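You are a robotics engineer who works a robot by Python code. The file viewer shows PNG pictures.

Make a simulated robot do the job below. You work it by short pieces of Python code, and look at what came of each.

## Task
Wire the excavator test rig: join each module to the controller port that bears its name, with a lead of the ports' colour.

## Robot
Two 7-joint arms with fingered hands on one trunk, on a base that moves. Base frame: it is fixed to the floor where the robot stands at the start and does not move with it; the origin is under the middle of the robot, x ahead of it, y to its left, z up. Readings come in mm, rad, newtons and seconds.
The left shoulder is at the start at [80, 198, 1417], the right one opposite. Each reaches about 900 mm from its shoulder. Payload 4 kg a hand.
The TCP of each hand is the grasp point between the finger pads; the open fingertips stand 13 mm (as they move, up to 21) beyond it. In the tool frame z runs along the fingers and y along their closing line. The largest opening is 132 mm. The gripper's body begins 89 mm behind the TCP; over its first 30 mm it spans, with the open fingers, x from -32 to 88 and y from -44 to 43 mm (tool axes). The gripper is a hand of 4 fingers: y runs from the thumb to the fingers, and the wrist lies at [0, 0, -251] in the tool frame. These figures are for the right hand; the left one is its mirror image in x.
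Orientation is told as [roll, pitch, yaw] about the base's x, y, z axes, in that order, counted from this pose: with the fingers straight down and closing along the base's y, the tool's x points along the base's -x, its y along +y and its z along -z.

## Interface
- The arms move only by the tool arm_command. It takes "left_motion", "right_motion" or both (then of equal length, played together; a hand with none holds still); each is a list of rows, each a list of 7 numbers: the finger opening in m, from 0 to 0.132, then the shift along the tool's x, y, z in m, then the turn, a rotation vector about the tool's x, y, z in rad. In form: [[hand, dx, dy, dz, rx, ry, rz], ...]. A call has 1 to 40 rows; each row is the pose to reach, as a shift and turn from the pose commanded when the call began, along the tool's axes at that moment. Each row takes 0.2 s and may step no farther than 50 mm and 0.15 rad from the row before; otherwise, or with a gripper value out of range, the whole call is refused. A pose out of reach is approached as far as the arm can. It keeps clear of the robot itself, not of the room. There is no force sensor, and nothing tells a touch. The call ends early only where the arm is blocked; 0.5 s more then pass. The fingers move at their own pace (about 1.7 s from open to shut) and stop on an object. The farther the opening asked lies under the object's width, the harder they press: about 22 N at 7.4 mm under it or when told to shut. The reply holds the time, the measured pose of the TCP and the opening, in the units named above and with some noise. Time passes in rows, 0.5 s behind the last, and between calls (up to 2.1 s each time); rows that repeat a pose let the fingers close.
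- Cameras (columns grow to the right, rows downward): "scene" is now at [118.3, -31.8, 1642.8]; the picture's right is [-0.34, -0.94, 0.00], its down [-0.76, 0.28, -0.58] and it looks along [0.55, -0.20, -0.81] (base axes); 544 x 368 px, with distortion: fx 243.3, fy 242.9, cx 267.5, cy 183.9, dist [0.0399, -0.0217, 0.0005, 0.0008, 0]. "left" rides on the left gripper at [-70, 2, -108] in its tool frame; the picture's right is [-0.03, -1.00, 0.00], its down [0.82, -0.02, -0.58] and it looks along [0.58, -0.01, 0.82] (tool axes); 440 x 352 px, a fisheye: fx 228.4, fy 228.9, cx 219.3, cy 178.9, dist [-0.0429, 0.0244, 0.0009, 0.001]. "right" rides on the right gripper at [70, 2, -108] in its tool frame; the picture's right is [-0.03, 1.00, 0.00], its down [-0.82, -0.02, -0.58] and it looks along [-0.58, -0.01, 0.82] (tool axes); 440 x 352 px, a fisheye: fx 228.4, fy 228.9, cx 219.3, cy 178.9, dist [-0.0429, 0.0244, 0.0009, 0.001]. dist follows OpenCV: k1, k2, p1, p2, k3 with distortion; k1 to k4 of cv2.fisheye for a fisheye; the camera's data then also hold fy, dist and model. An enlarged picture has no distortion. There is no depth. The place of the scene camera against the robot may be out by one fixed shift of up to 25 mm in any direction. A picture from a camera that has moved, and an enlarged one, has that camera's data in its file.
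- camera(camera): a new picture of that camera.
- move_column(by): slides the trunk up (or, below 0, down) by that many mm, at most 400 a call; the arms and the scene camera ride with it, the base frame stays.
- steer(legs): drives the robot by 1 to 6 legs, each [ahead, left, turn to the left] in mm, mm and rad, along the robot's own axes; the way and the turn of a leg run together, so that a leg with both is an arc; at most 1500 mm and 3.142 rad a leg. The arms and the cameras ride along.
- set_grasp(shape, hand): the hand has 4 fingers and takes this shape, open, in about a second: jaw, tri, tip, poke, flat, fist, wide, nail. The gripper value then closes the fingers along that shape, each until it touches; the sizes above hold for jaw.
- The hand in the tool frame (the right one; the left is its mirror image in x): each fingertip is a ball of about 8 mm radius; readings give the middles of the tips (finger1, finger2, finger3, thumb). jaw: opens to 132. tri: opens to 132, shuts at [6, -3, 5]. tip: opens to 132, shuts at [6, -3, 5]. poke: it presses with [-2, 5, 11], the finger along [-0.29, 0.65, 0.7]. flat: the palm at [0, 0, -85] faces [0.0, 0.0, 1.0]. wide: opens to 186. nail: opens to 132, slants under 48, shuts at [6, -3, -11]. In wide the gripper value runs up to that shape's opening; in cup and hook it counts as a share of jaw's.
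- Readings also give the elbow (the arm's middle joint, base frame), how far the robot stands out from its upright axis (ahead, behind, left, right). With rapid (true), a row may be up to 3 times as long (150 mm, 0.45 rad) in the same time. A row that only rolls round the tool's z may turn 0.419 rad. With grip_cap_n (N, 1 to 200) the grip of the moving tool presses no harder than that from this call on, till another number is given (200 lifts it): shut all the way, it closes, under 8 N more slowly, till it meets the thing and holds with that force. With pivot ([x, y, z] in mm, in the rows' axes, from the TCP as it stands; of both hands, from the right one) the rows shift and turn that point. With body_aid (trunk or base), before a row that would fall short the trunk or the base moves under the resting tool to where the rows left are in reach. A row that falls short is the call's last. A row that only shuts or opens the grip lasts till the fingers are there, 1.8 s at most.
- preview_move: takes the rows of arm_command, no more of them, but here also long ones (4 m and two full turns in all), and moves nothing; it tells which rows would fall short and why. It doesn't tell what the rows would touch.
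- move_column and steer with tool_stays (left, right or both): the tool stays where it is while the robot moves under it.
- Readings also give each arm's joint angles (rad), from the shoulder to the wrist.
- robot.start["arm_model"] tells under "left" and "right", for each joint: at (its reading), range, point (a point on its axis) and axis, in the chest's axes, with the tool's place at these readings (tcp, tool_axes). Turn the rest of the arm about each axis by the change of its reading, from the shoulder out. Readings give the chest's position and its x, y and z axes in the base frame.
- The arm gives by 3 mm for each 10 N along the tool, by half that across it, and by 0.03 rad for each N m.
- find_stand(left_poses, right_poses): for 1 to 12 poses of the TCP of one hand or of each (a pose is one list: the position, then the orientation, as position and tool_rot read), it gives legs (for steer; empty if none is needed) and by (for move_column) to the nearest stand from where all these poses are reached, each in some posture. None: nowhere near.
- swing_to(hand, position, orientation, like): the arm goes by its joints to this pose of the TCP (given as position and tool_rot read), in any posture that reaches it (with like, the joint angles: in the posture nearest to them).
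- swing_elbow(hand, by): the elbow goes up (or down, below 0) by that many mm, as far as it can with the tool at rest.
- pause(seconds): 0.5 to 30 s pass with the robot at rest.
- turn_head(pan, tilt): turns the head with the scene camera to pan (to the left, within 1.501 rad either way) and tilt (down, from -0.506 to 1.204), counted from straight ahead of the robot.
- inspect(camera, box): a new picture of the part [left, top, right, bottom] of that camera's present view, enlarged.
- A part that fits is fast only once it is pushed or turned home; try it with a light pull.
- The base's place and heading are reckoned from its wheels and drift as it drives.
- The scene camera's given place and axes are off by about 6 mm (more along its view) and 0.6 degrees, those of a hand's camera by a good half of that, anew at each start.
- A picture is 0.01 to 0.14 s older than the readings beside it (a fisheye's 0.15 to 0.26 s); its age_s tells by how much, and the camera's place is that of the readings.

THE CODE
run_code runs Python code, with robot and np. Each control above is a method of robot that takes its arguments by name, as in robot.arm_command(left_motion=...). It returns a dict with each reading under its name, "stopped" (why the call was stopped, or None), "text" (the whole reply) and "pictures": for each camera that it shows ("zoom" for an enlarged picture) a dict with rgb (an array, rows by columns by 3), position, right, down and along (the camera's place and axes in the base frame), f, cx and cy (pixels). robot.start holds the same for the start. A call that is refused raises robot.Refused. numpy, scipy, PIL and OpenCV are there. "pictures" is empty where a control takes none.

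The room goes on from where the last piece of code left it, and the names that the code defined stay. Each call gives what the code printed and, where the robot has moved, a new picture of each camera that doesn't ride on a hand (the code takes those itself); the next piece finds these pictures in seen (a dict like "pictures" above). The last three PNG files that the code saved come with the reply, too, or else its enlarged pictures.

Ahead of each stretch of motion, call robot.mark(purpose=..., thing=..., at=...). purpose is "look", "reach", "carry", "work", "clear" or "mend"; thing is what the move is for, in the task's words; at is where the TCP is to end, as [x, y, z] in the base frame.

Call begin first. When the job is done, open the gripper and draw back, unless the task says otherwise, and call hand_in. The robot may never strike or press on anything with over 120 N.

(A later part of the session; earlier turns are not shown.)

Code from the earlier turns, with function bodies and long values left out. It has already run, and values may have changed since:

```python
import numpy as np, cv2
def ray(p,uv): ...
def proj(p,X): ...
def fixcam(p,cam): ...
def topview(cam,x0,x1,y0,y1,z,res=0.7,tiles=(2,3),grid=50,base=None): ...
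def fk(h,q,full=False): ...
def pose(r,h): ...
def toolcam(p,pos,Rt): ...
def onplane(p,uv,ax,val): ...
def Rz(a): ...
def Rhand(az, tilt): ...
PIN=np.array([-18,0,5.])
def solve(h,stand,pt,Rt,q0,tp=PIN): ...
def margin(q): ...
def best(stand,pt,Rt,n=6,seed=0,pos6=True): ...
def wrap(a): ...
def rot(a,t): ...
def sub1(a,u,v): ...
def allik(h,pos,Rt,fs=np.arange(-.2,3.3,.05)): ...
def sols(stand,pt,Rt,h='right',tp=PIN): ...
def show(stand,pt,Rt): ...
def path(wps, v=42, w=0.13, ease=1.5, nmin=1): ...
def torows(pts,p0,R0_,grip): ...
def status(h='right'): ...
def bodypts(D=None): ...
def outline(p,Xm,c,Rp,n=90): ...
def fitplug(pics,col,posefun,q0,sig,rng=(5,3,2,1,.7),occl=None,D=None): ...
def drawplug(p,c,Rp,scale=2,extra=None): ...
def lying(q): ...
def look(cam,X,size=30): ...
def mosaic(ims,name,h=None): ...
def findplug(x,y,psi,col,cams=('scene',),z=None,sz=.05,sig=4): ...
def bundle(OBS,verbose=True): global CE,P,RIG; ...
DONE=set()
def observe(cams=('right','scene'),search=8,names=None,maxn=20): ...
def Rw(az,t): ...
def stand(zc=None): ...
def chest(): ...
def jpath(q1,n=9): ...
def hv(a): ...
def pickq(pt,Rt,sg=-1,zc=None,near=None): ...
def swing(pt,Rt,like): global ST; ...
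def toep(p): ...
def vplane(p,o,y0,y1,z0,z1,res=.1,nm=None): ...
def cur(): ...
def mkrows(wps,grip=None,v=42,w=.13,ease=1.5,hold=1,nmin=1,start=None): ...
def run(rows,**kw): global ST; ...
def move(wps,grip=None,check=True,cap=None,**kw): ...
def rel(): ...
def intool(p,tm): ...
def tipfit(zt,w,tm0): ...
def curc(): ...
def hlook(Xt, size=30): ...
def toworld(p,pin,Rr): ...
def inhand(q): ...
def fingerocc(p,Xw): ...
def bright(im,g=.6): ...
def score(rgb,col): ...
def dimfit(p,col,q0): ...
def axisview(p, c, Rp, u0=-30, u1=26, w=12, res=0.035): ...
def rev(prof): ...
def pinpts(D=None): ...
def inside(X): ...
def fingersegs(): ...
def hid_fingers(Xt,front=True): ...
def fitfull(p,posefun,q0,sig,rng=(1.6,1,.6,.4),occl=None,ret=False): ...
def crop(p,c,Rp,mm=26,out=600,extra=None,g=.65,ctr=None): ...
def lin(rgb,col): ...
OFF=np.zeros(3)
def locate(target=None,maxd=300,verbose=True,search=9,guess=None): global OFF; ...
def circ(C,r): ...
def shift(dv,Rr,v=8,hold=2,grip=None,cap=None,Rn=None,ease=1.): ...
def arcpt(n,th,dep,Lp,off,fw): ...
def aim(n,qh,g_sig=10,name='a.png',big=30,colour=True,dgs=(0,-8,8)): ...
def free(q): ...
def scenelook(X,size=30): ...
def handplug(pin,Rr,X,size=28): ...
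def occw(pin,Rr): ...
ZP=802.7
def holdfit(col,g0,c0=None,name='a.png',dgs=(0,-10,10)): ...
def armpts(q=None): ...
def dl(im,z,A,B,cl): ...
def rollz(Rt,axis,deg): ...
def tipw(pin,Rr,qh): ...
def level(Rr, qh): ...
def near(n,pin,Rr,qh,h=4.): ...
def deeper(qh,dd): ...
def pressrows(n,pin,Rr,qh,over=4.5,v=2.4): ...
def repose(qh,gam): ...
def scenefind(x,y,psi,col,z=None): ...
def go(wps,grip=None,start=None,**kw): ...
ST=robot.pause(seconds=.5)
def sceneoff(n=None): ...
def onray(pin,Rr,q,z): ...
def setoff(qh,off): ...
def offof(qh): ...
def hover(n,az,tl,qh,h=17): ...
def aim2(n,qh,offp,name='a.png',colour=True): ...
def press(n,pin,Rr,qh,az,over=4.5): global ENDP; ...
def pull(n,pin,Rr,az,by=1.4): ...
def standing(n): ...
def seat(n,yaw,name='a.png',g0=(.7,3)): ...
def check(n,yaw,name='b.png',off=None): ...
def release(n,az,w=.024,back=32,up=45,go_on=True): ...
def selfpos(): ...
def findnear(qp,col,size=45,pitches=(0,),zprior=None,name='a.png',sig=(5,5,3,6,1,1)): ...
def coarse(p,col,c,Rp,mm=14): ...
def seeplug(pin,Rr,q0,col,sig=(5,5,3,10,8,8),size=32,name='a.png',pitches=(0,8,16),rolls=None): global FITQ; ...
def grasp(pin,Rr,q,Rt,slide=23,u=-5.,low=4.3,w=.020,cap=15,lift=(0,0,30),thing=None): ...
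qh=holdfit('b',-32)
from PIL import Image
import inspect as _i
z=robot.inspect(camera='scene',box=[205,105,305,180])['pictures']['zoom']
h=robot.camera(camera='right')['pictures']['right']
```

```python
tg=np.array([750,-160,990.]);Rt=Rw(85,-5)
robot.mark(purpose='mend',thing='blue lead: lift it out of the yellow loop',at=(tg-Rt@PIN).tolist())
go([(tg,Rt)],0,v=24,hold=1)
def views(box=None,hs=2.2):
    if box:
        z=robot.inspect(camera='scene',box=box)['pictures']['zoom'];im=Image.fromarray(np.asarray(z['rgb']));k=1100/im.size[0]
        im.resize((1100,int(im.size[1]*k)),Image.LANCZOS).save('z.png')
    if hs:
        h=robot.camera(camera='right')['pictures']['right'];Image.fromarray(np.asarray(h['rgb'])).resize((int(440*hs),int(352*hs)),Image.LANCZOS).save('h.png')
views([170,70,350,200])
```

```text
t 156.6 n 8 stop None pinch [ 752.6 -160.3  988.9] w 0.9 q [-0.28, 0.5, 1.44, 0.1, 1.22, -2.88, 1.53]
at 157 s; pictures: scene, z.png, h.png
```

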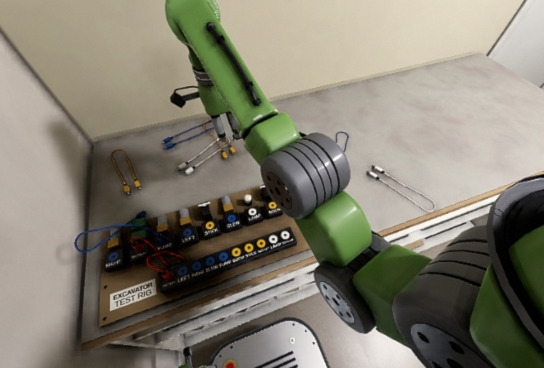

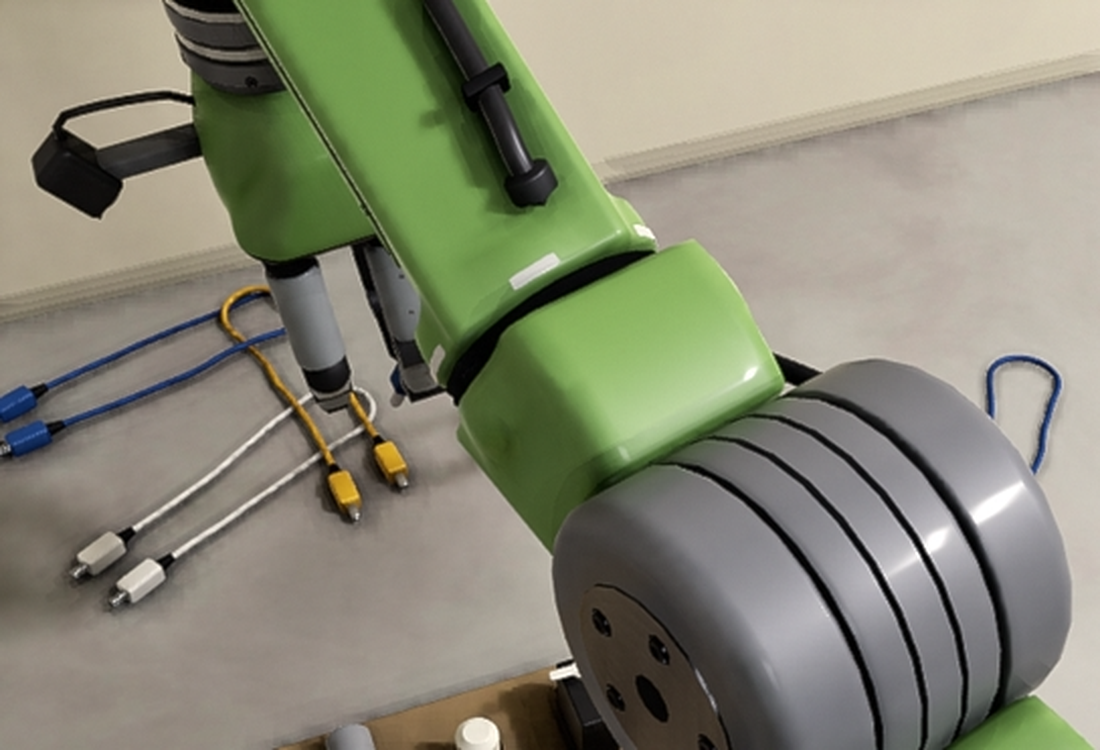

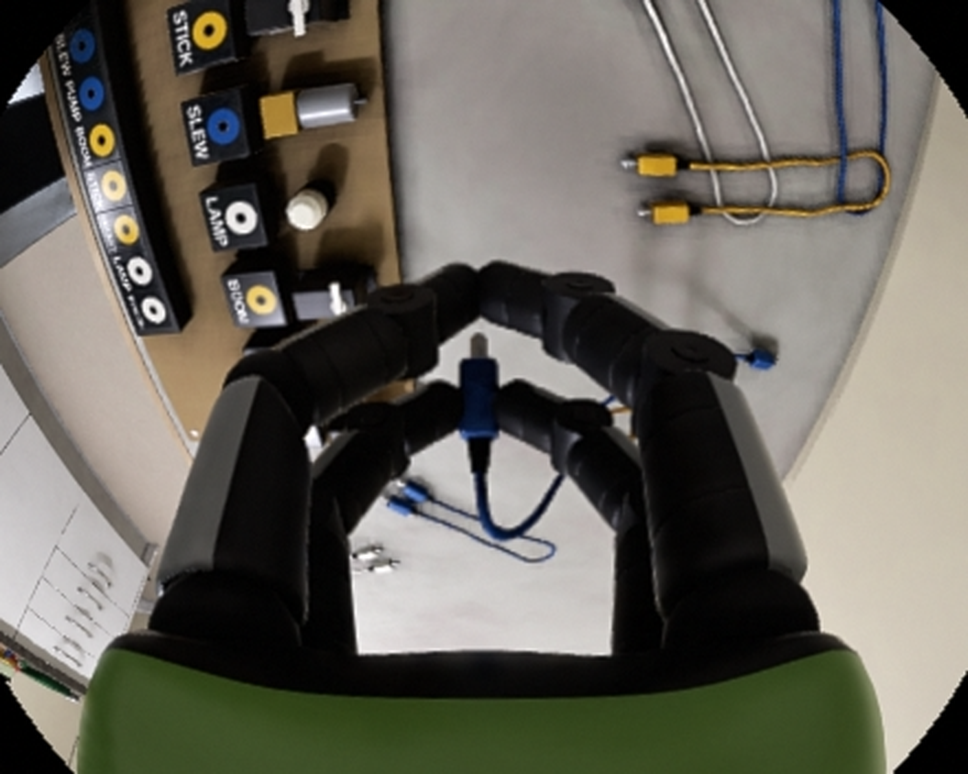

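```python
z=robot.inspect(camera='right',box=[200,120,380,260])['pictures']['zoom'];a=np.asarray(z['rgb']).astype(float)/255
Image.fromarray((a**.7*255).astype(np.uint8)).resize((1170,910),Image.LANCZOS).save('z.png')
```

```text
at 157 s; pictures: z.png
```

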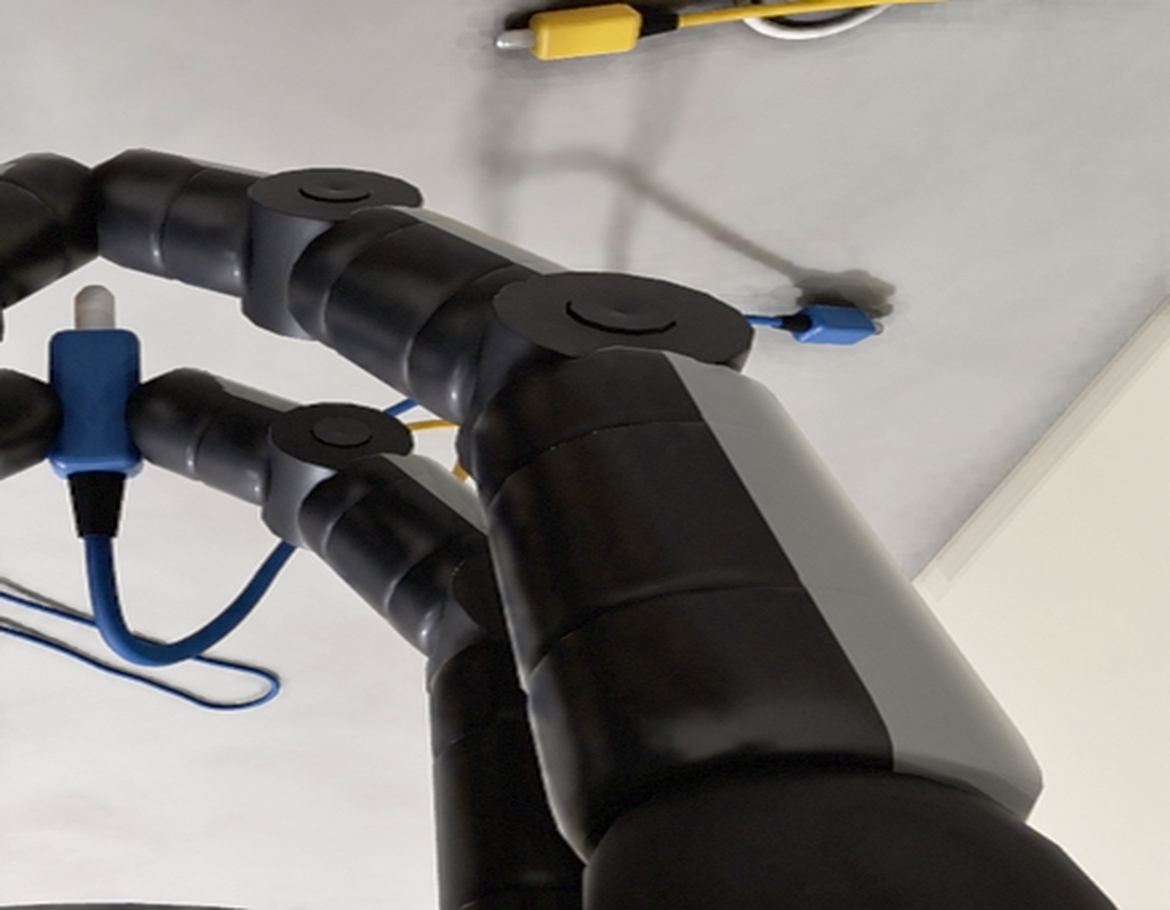

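```python
p,R_=cur();robot.mark(purpose='mend',thing='blue lead: lift it out of the yellow loop',at=(p+[0,0,170]-R_@PIN).tolist())
ST=robot.move_column(by=170);ST=robot.pause(seconds=0.8);print(cur()[0],ST['chest position'])
z=robot.inspect(camera='right',box=[150,100,370,290])['pictures']['zoom'];a=np.asarray(z['rgb']).astype(float)/255
Image.fromarray((a**.7*255).astype(np.uint8)).resize((1100,950),Image.LANCZOS).save('h.png')
views([170,70,370,240],0)
```

```text
[ 752.14 -162.5  1158.46] [191.9, -8.7, 1357.3]
at 163 s; pictures: scene, h.png, z.png
```

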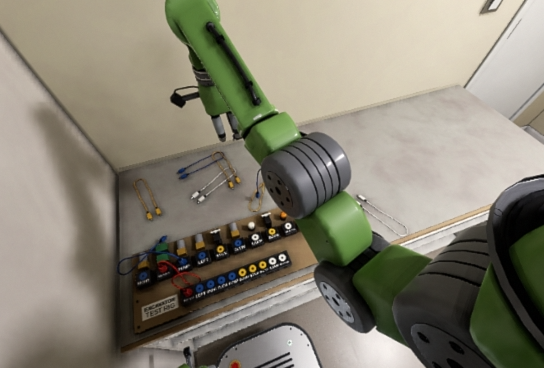

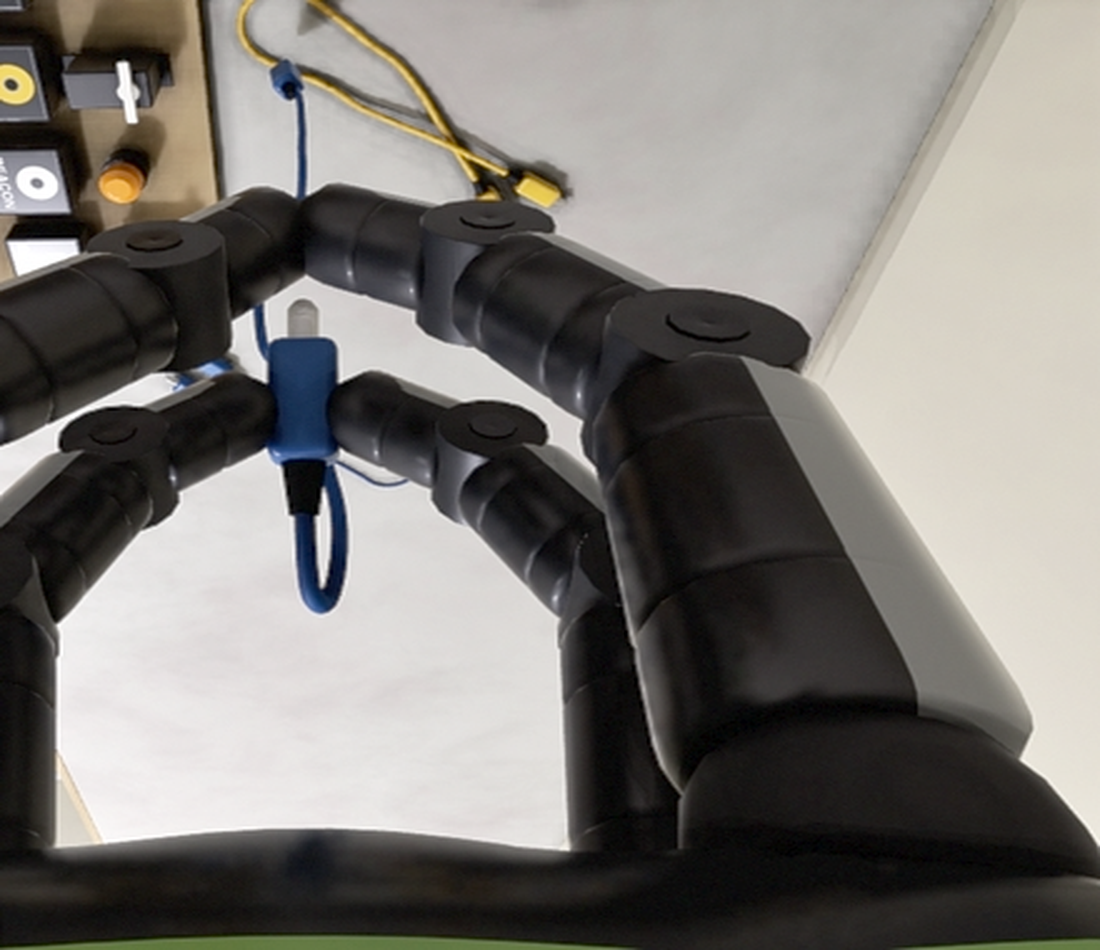

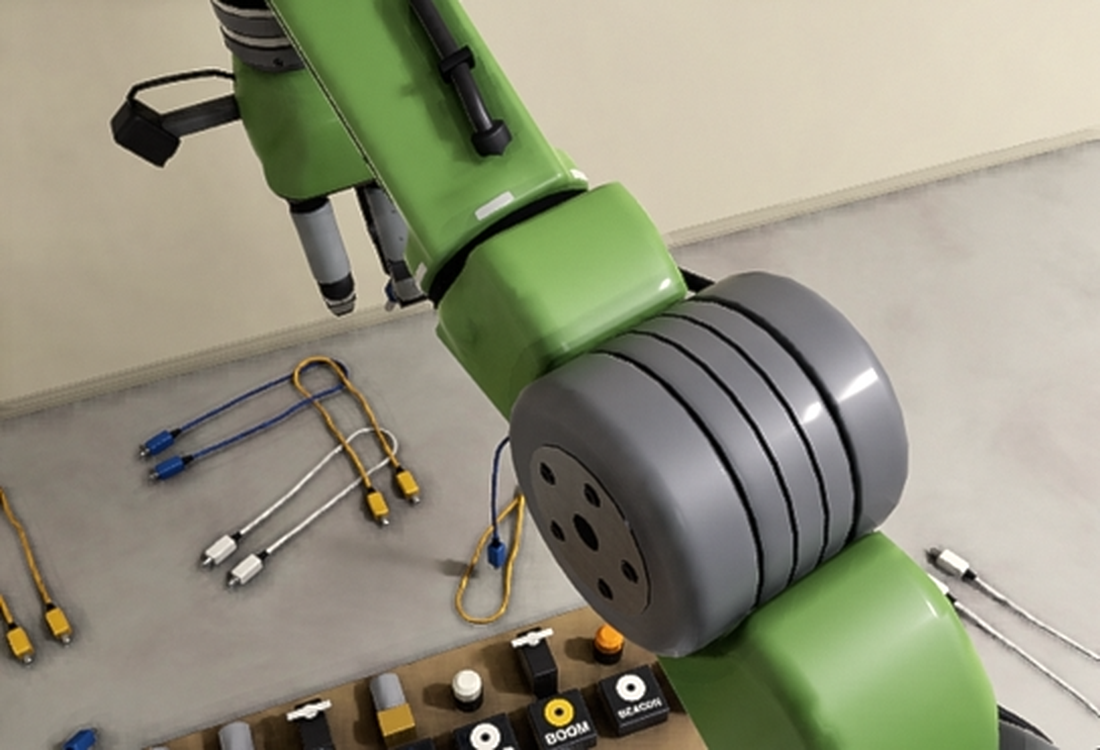

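```python
ps=fixcam(robot.camera(camera='scene')['pictures']['scene'],'scene');ph=fixcam(robot.camera(camera='right')['pictures']['right'],'right')
def tri(ps,uvs):
    A=np.zeros((3,3));b=np.zeros(3)
    for p,uv in zip(ps,uvs):
        d=ray(p,np.array([uv],float))[0];d/=np.linalg.norm(d);M=np.eye(3)-np.outer(d,d);A+=M;b+=M@p['position']
    X=np.linalg.solve(A,b);return X,[np.round(proj(p,X)[0]-uv,1) for p,uv in zip(ps,uvs)]
print(tri([ps,ph],[(170+497/5.5,70+553/5.5),(150+286/5,100+80/5)]))
print(cur()[0]+OFF,OFF)
for tl in(-10,-20):
  hov,Rt=hover('mLEFT',175,tl,setoff(qh,6.5));print(hov,(Rt@inhand(qh)[1][:,0]).round(2))
  wps=[((785,-40,1125),Rw(120,-5)),((775,10,1040),Rw(140,-5)),((730,60,960),Rw(160,-8)),((660,50,900),Rt),(hov,Rt)]
  rows=mkrows(wps,0,v=24);print(len(rows),robot.preview_move(right_motion=rows)['text'][:400])
```

```text
(array([ 733.51, -200.31,  992.9 ]), [array([-3.5,  3.1]), array([ 2.7, 10.2])])
[ 755.66 -162.45 1154.76] [ 3.52  0.04 -3.71]
[634.14  41.45 870.28] [-0.4   0.04 -0.92]
23 every row is in reach
right fingertips at the last pose, as now bent (base frame): [[598.0, 51.0, 866.0], [634.0, 52.0, 871.0], [633.0, 31.0, 870.0], [597.0, 40.0, 866.0]]
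[629.83  41.83 870.54] [-0.24  0.02 -0.97]
23 every row is in reach
right fingertips at the last pose, as now bent (base frame): [[595.0, 52.0, 860.0], [630.0, 53.0, 871.0], [628.0, 32.0, 871.0], [594.0, 41.0, 860.0]]
at 164 s; pictures: scene
```

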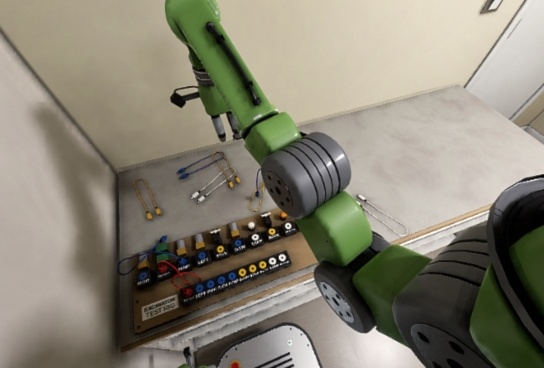

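```python
z=robot.inspect(camera='right',box=[150,60,330,200])['pictures']['zoom'];zh=fixcam(z,'right');a=np.asarray(z['rgb']).astype(float)/255
Image.fromarray((a**.7*255).astype(np.uint8)).save('h.png')
z=robot.inspect(camera='scene',box=[225,140,305,220])['pictures']['zoom'];zs=fixcam(z,'scene');Image.fromarray(np.asarray(z['rgb'])).save('z.png');print(zh['rgb'].shape,zs['rgb'].shape)
```

```text
(440, 440, 3) (371, 544, 3)
at 164 s; pictures: h.png, z.png
```

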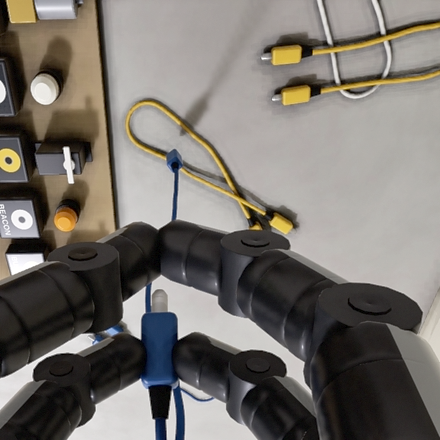

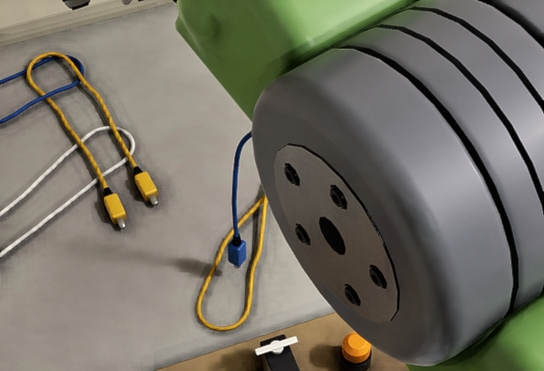

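```python
print(tri([zs,zh],[(237,251),(174,158)]))
def onz(p,uv,z):
    d=ray(p,np.array([uv],float))[0];return p['position']+d*(z-p['position'][2])/d[2]
for uv in[(279,222),(255,228),(145,100)]:print(onz(zh,uv,ZP).round())
```

```text
(array([ 756.55, -205.18,  840.33]), [array([-1.8,  1.4]), array([0.5, 2.1])])
[ 862. -295.  803.]
[ 836. -299.  803.]
[ 734. -162.  803.]
at 164 s; pictures: none, as the robot has not moved
```

```python
qh=setoff(qh,6.5);hov,Rt=hover('mLEFT',175,-8,qh);hov=hov-np.array([2,0,-3])
wps=[((756,-100,1160),Rw(100,-5)),((757,-45,1152),Rw(118,-5)),((765,0,1100),Rw(130,-5)),((768,40,1030),Rw(142,-5)),((742,72,960),Rw(157,-6)),((675,60,905),Rw(172,-8)),(hov+[5,2,10],Rt),(hov,Rt)]
robot.mark(purpose='carry',thing='blue plug to the LEFT module',at=(hov-Rt@PIN).tolist())
go(wps,0,v=22,hold=2)
pin,Rr,qh=aim2('mLEFT',qh,6.5)
```

```text
t 169.0 n 27 stop None pinch [633.1  44.6 873.2] w 0.9 q [-0.77, -0.13, 0.84, 1.12, 0.64, -2.13, -0.09]
inhand [-20.6  -1.4  12.7 -35.9   0.5   0.7] (114, 124) pinch u,off [-4.7  1.3 -6.7] | axis [-0.46  0.05 -0.89] tilt 27.7 tip-port [-1.8  6.4 21.4] pinch-port [ 3.6  7.2 45.9] OFF [ 4.5  1.3 -0.9]
  blended off 6.6 tip-port [-1.9  6.5 21.5]
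at 169 s; pictures: scene, a.png
```

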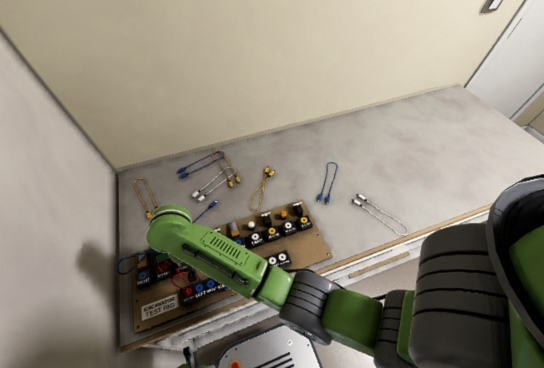

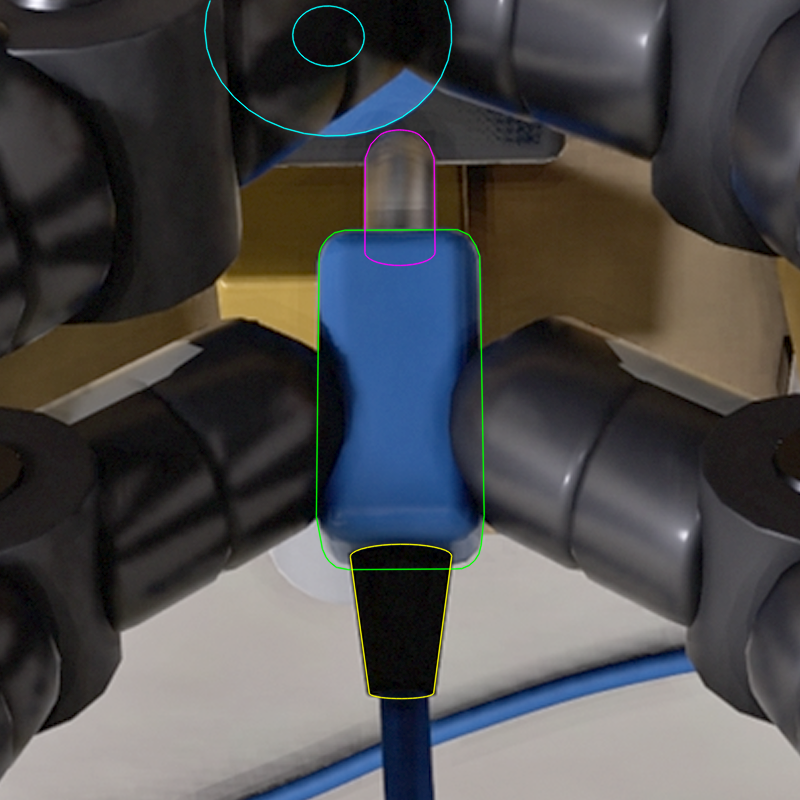

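```python
near('mLEFT',pin,Rr,qh)
pin,Rr,qh=aim2('mLEFT',qh,6.6,colour=False);locate('mLEFT')
```

```text
t 170.5 n 7 stop None pinch [633.6  36.  855.2] w 0.9 q [-0.76, -0.12, 0.79, 1.11, 0.6, -2.08, -0.13]
inhand [-20.3  -1.4  12.4 -35.7   0.6  -0.7] (113, 124) pinch u,off [-4.6  1.5 -6.2] | axis [-0.46  0.04 -0.88] tilt 27.8 tip-port [-1.2 -1.1  1.9] pinch-port [ 4.7 -0.2 26.1] OFF [ 4.6  1.7 -2.3]
  blended off 6.5 tip-port [-1.  -1.1  1.7]
loc off [ 4.6  1.7 -2.3] rot [-0.08  0.09  0.01] inl 686/690 {'mRIGHT': 72, 'mLEFT': 23, 'mSTICK': 19, 'mSLEW': 72, 'mLAMP': 72, 'cLEFT': 72, 'cRIGHT': 72, 'cSLEW': 72, 'cPUMP': 72, 'cBOOM': 72, 'cSTICK': 72}
at 171 s; pictures: scene, a.png
```

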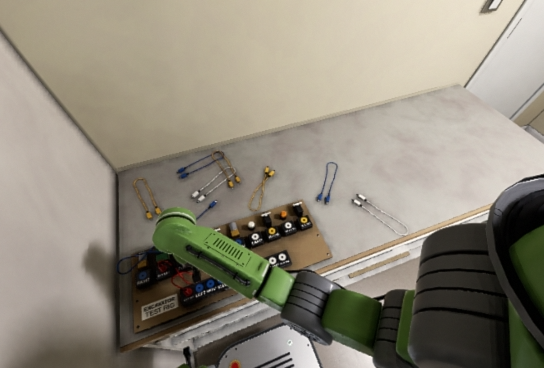

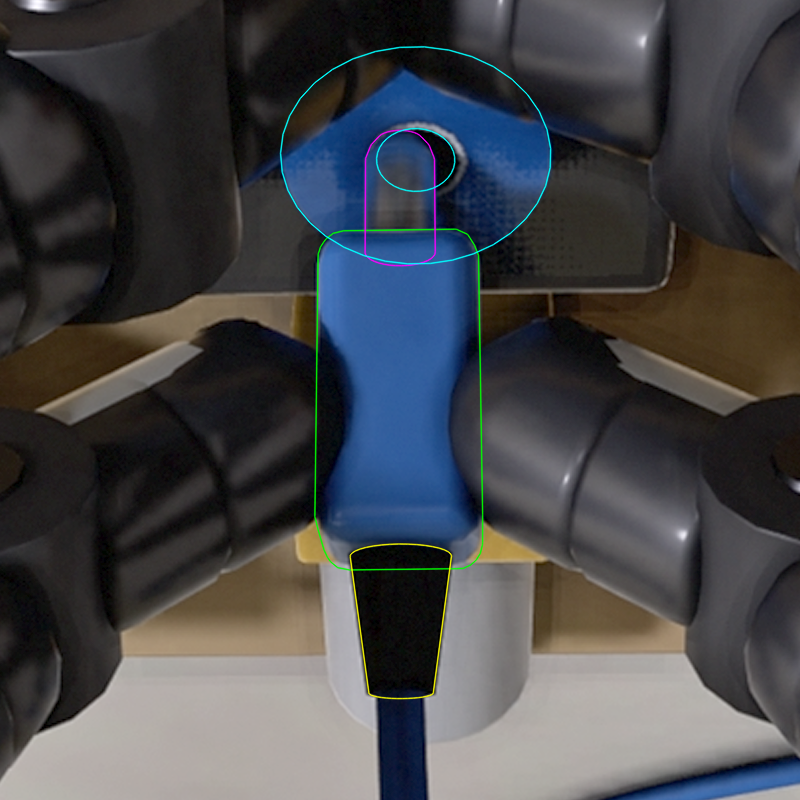

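```python
n='mLEFT';az=175
robot.mark(purpose='work',thing='blue plug into the LEFT module port',at=(P[n]+[-7,0,17]-Rr@PIN).tolist())
g,pin,Rr=press(n,pin+[0,-.25,0],Rr,qh,az)
```

```text
t 173.2 n 13 stop None pinch [624.5  38.6 847.4] w 1.7 q [-0.78, -0.15, 0.79, 1.13, 0.58, -2.05, -0.12]
seat gap 1.96 [175.3  -0.8  -0.2] (74, 103) pinch-port [-5.7  2.2 18.9]
short of command [0.6 0.2 5.7] [[18.7, 4.0, 4.5], [-18.4, 9.0, 5.2], [-18.2, -11.2, 6.1], [18.0, -5.2, 3.4]]
at 173 s; pictures: scene, a.png
```

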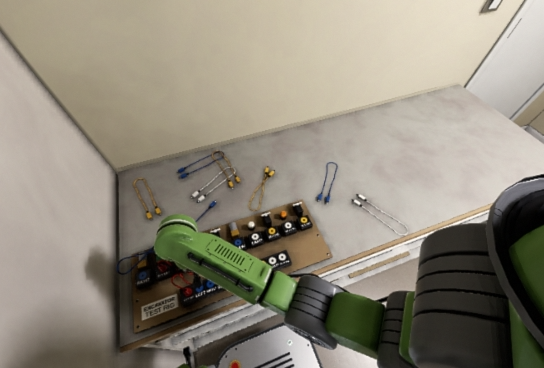

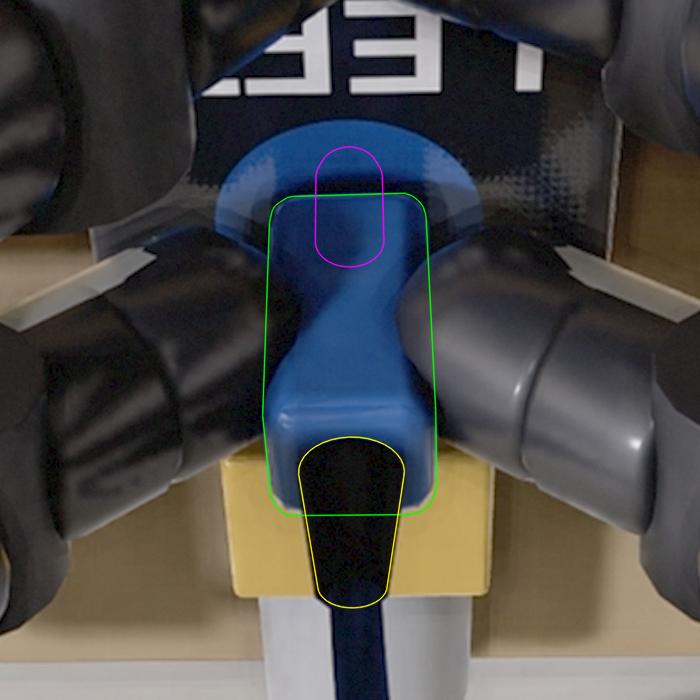

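```python
p_a=pin.copy();shift([-.4,-.3,-2.5],Rr,v=1.5,ease=0);ENDP=ENDP+[-.4,-.3,-2.5]
g,pin,Rr=seat(n,az); print((pin-p_a).round(2),ST['right_fingertips'])
```

```text
t 174.1 n 4 stop None pinch [622.9  38.2 846.4] w 1.7 q [-0.78, -0.15, 0.78, 1.13, 0.57, -2.04, -0.13]
seat gap 0.47 [173.2  -0.6  -0.7] (70, 105) pinch-port [-6.1  2.2 17. ]
[-0.31 -0.05 -1.85] [[18.7, 4.0, 4.5], [-18.4, 9.0, 5.2], [-18.2, -11.2, 6.1], [18.0, -5.2, 3.4]]
at 174 s; pictures: scene, a.png
```

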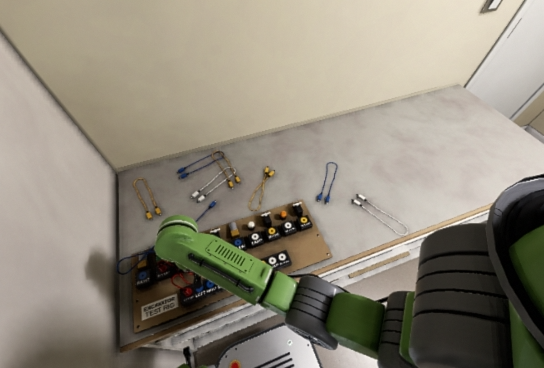

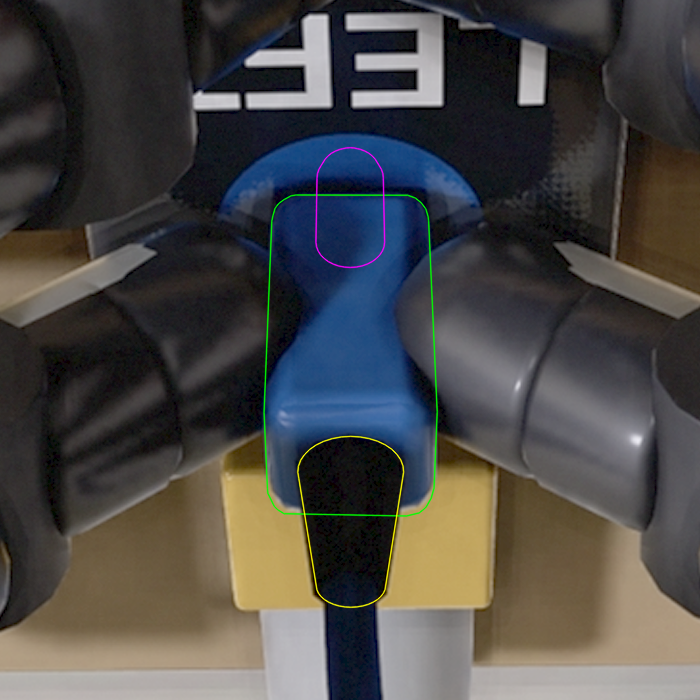

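```python
p_a=pin.copy();shift([0,0,-2.],Rr,v=2,ease=0);ENDP=ENDP+[0,0,-2.]
g,pin,Rr=seat(n,az);print((pin-p_a).round(2),ST['right_fingertips'])
```

```text
t 175.0 n 4 stop None pinch [623.5  39.1 845.3] w 2.0 q [-0.78, -0.15, 0.78, 1.13, 0.57, -2.03, -0.13]
seat gap 0.35 [174.5  -0.4  -0.7] (77, 106) pinch-port [-6.1  2.3 16.4]
[-0.02  0.19 -0.56] [[18.7, 4.0, 4.5], [-18.4, 9.0, 5.2], [-17.4, -12.4, 5.0], [18.0, -5.2, 3.4]]
at 175 s; pictures: scene, a.png
```

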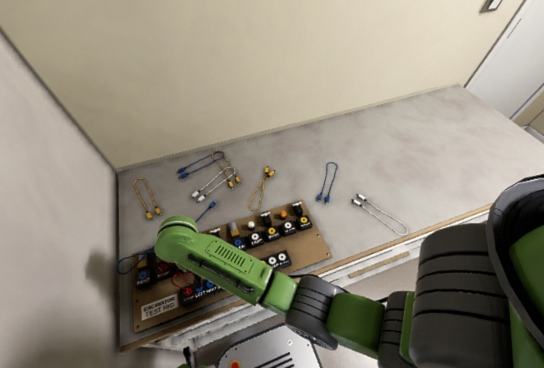

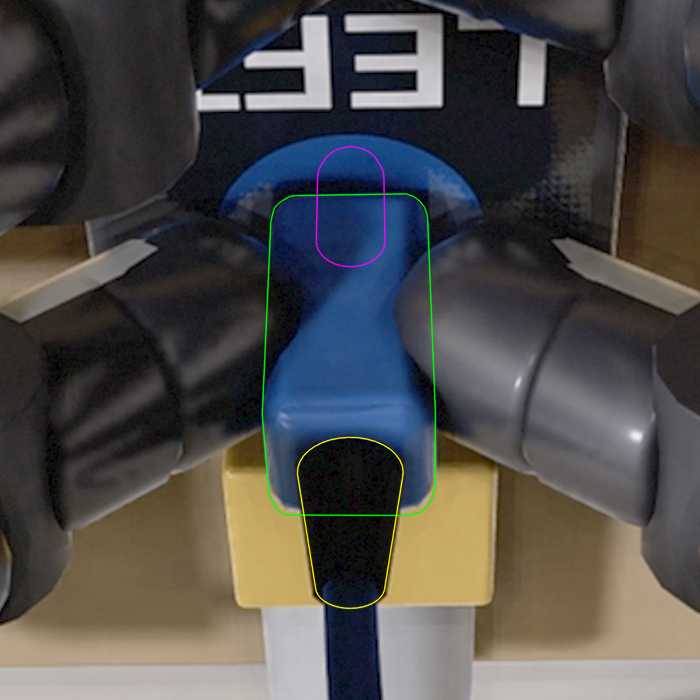

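```python
g=pull(n,pin,Rr,az,by=1.5)
```

```text
t 176.3 n 6 stop None pinch [624.2  39.9 848.3] w 1.5 q [-0.78, -0.15, 0.8, 1.12, 0.59, -2.06, -0.12]
seat gap 0.38 [173.9  -0.6  -1. ] (72, 105) pinch-port [-6.3  2.4 17.9]
pull mm 0.0 hand rose 1.5
at 176 s; pictures: scene, b.png
```

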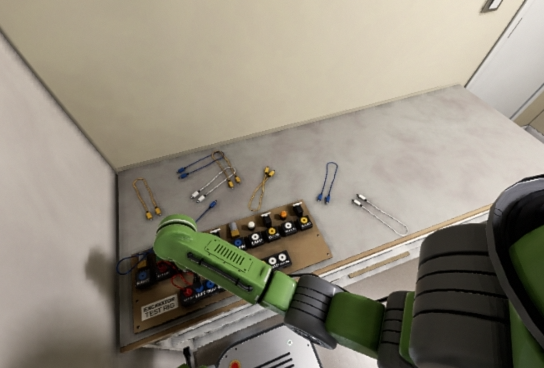

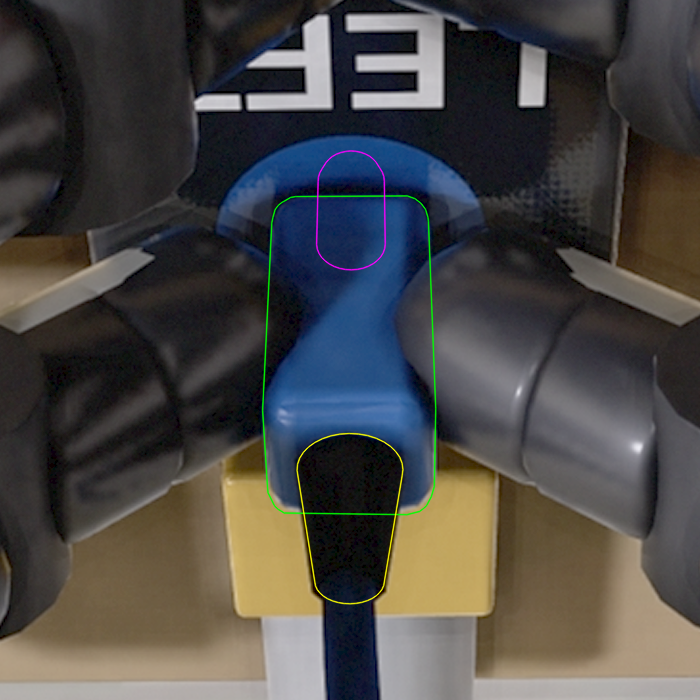

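```python
pin,Rr=locate(n,verbose=False);p_a=pin.copy();shift([0,0,1.6],Rr,v=2,ease=0)
g,pin,Rr=seat(n,az);print((pin-p_a).round(2),ST['right_fingertips'])
topview('scene',690,930,-360,200,ZP,0.5,(1,3))[0].save('t.png')
```

```text
t 177.0 n 3 stop None pinch [624.4  39.8 848.6] w 1.5 q [-0.78, -0.15, 0.8, 1.12, 0.59, -2.06, -0.12]
seat gap 0.32 [175.3  -0.8  -0.6] (74, 104) pinch-port [-6.1  2.4 18.2]
[ 0.18 -0.04  0.29] [[18.7, 4.0, 4.5], [-18.4, 9.0, 5.2], [-18.4, -12.1, 7.2], [18.0, -5.2, 3.4]]
at 177 s; pictures: scene, a.png, t.png
```

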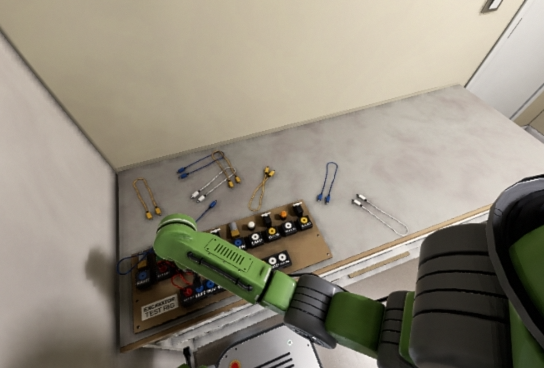

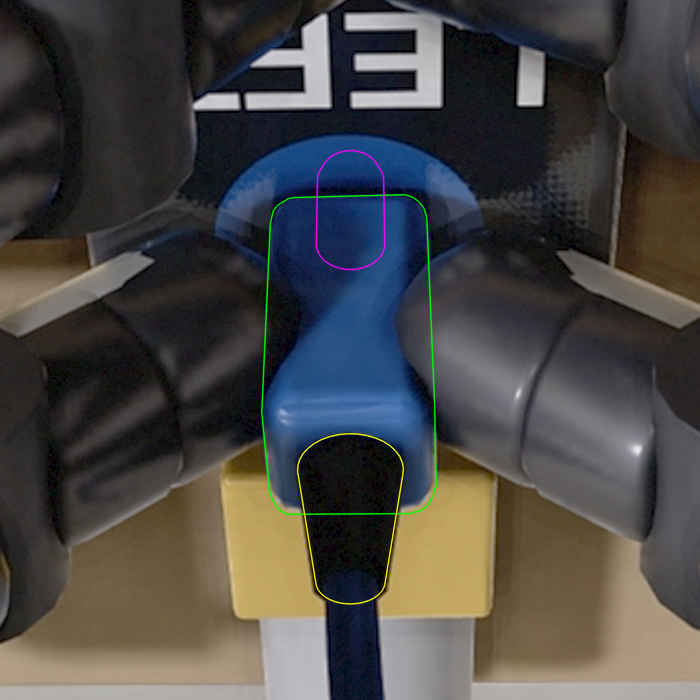

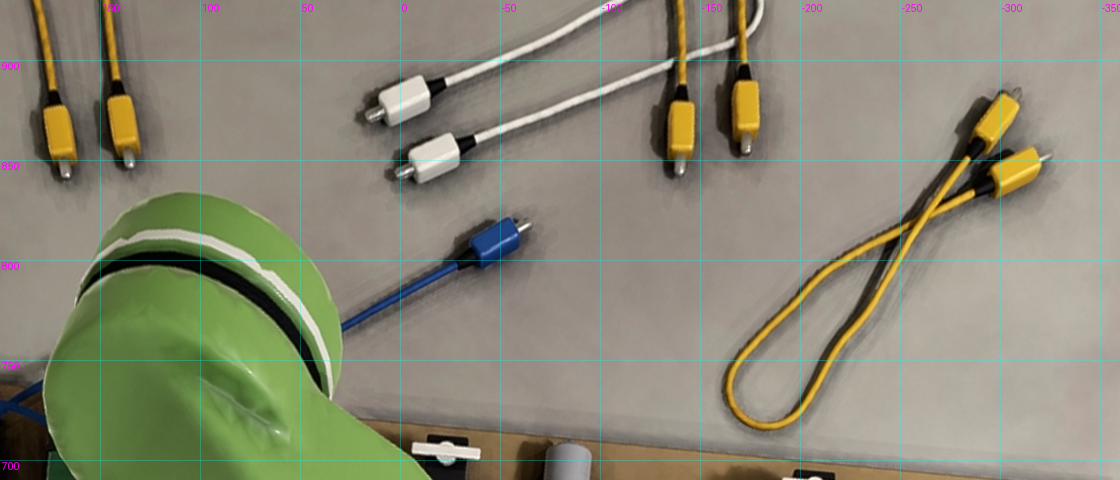

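```python
DONE.add('mLEFT')
qs=scenefind(810,-48,-62,'b');c,Rp=free(qs);d=Rp[:,0];Rg=Rw(qs[3]+180,0);pre=c-30*d+[0,0,30]
for zc in(1187,1200,1230):
    print(zc,show(stand(zc),pre,Rg),'|',show(stand(zc),P['cLEFT']+[0,0,40],Rw(64,78)))
p,Rc_=cur()
wps=[(p+[-8,0,30],Rc_),(p+[-10,0,85],Rc_),((690,10,985),Rw(150,-4)),(pre+[0,0,160],Rg)]
rows=mkrows(wps,.021,v=36,hold=0);print(len(rows),robot.preview_move(right_motion=rows)['text'][:200])
```

```text
scene plug [808.7 -47.  802.7 -59.    0.6   1. ] (115, 158)
1187  0.51 [-0.5, 0.6, 0.7, 0.6, 2.3, 2.4, 2.1]         0.51 [-0.5, 0.6, 0.7, 0.6, 0.9, -2.4, 0.7]        |  0.17 [-0.4, -0.6, 0.3, 2.2, -2.4, 1.1, -2.8]      0.42 [-0.4, -0.7, 0.5, 2.1, 1.3, -1.1, 0.8]      
1200  0.51 [-0.5, 0.6, 0.6, 0.6, 2.3, 2.4, 2.1]         0.51 [-0.5, 0.6, 0.6, 0.6, 0.9, -2.4, 0.7]        |  0.13 [-0.4, -0.6, 0.3, 2.2, -2.4, 1.1, -2.9]      0.40 [-0.4, -0.7, 0.5, 2.0, 1.4, -1.0, 0.8]      
1230  0.54 [-0.5, 0.6, 0.5, 0.7, 2.3, 2.3, 2.2]         0.60 [-0.5, 0.6, 0.5, 0.7, 0.8, -2.3, 0.6]        |  0.03 [-0.4, -0.6, 0.3, 2.1, -2.3, 1.0, -3.0]      0.48 [-0.4, -0.6, 0.3, 2.1, 1.4, -1.0, 0.7]      
12 every row is in reach
right fingertips at the last pose, as now bent (base frame): [[777.0, 12.0, 995.0], [800.0, -17.0, 994.0], [782.0, -27.0, 993.0], [769.0, 7.0, 995.0]]
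at 177 s; pictures: scene, 1081_zoom.png
```

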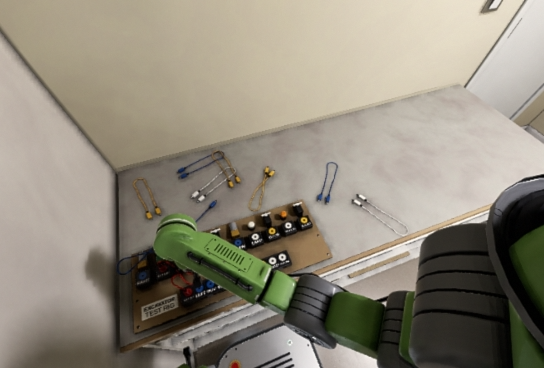

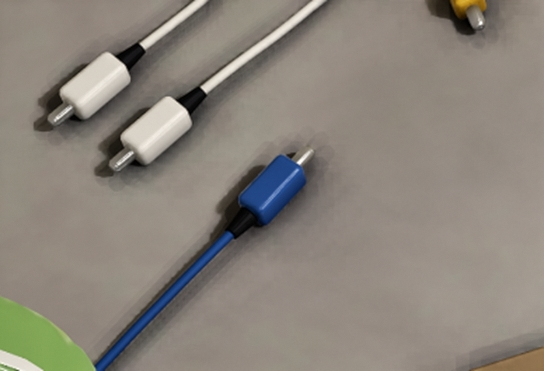

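```python
robot.mark(purpose='clear',thing='plug in the LEFT module port',at=(p+[-10,0,85]-Rc_@PIN).tolist())
run([[.021,0,0,0,0,0,0]]*2);g,_,_=seat(n,az,name=None)
robot.mark(purpose='reach',thing='second plug of the blue LEFT lead',at=(pre-Rg@PIN).tolist())
go([(p+[-8,0,30],Rc_),(p+[-10,0,85],Rc_),((690,10,972),Rw(150,-4)),(pre+[0,0,133],Rg)],.021,v=36,hold=0)
views(None)
```

```text
t 178.2 n 2 stop None pinch [622.5  38.8 850. ] w 20.8 q [-0.78, -0.15, 0.8, 1.12, 0.6, -2.07, -0.11]
seat gap 0.75 [173.2  -1.4  -1.1] (116, 145) pinch-port [-6.9  3.7 21.4]
t 181.1 n 12 stop None pinch [791.8 -20.6 965.8] w 20.3 q [-0.47, 0.59, 0.7, 0.46, 0.77, -2.2, 0.6]
at 181 s; pictures: scene, h.png
```

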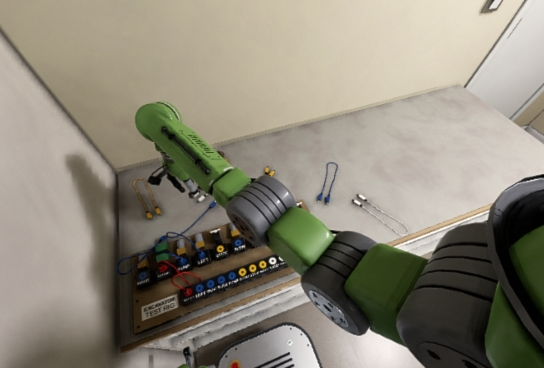

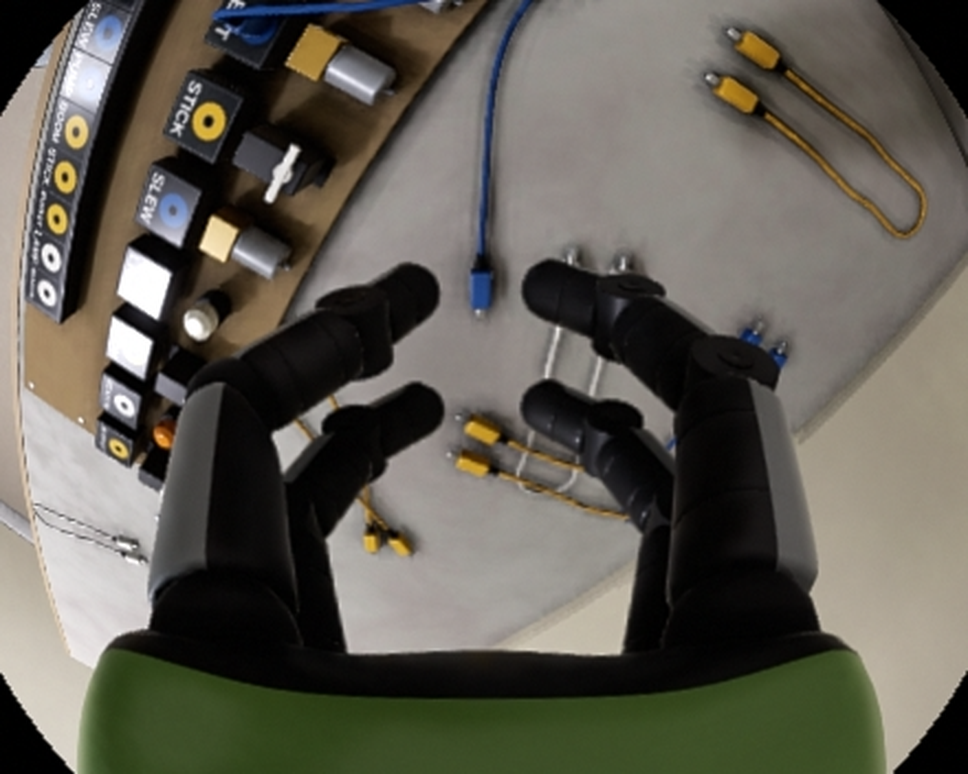

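```python
ST=robot.move_column(by=-130);ST=robot.pause(seconds=.5);print(cur()[0],ST['chest position'])
pin,Rr,q=findnear(qs,'b');print(q.round(1),pin.round(1))
```

```text
[791.93 -19.6  834.12] [191.5, -7.9, 1230.1]
Traceback (most recent call last):
  File "code85", line 10, in seeplug
    p2=handplug(pin,Rr,q0[:3],32)
  File "code57", line 6, in handplug
    def handplug(pin,Rr,X,size=28):return toworld(hlook(Rr.T@(np.asarray(X,float)-pin)+PIN,size),pin,Rr)
                                                  ~~~~~^^^^^^^^^^^^^^^^^^^^^^^^^^^^^^^^^^^^^^^^^
  File "code34", line 9, in hlook
    b=intool(dict(rr),TM);uv=proj(b,Xt)[0];return intool(zoom('right',uv,max(18,b['f']*size/np.linalg.norm(Xt-TM))),TM)
                                                         ~~~~^^^^^^^^^^^^^^^^^^^^^^^^^^^^^^^^^^^^^^^^^^^^^^^^^^^^^^
  File "code4", line 13, in zoom
    r=robot.inspect(camera=cam,box=b)
Refused: 545 is not a number from 0 to 440
at 184 s; pictures: scene, 1104_zoom.png
```

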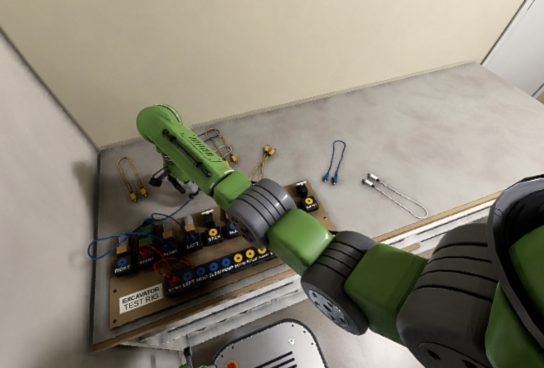

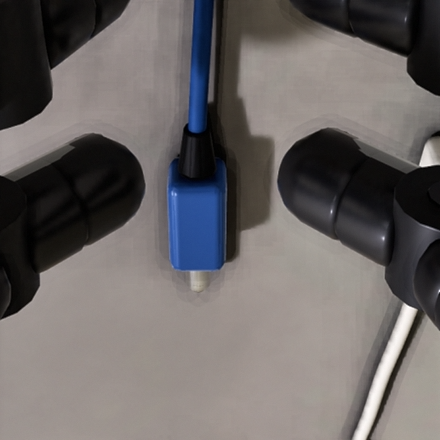

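```python
pin,Rr=curc();p2=handplug(pin,Rr,qs[:3],45);print(coarse(p2,'b',*free(qs)),pin,qs)
```

```text
804.6878321039142 [790.25 -17.48 837.01] [808.66 -47.02 802.69 -58.98   0.57   1.04]
at 184 s; pictures: 1107_zoom.png
```

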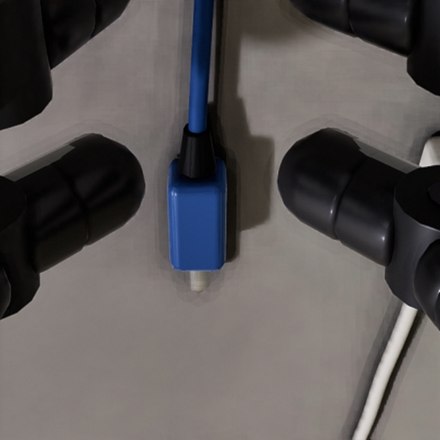

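```python
def onz(p,uv,z):
    d=ray(p,np.atleast_2d(np.array(uv,float)));return p['position']+d*((z-p['position'][2])/d[:,2])[:,None]
pin,Rr,q=findnear(qs,'b');print(q.round(1),pin.round(1))
```

```text
plug [804.6 -49.1 802.9 -59.7   1.1   1.8] (102, 148)
height over plug: by size 34.1, by reading 30.8
[803.8 -47.6 805.  -59.7   1.1   1.8] [790.2 -17.5 837. ]
at 184 s; pictures: a.png
```

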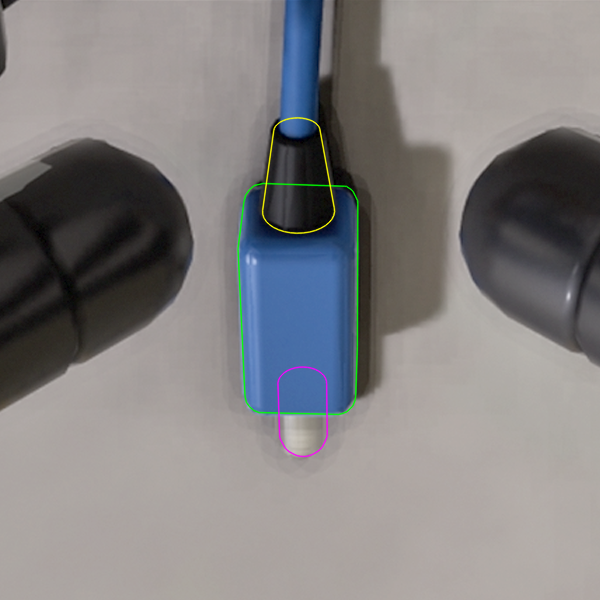

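```python
Rg=Rw(q[3]+180,0);robot.mark(purpose='reach',thing='second plug of the blue LEFT lead',at=(q[:3]+[0,0,4]-Rg@PIN).tolist())
grasp(pin,Rr,q,Rg,slide=0,lift=(-10,0,45),thing='blue plug to the controller port LEFT')
qh=holdfit('b',90)
```

```text
t 186.2 n 9 stop None pinch [801.9 -45.1 809.5] w 0.5 q [-0.42, 0.61, 0.57, 0.54, 0.72, -2.11, 0.52]
short [-1.   0.3  3. ] [[18.8, 8.3, 6.0], [-17.9, 12.0, 6.3], [-17.9, -14.3, 5.8], [18.0, -8.3, 6.0]]
t 187.8 n 7 stop None pinch [792.5 -46.1 854. ] w 0.0 q [-0.43, 0.53, 0.76, 0.53, 0.83, -2.28, 0.63]
[[18.1, 4.6, 4.9], [-17.9, 11.3, 4.8], [-18.2, -11.0, 4.8], [18.4, -2.7, 5.2]]
inhand [-25.2  -0.3  12.6  92.3  -1.5   0.1] (89, 118) pinch u,off [-6.9  0.2  7.9]
at 189 s; pictures: scene, a.png
```

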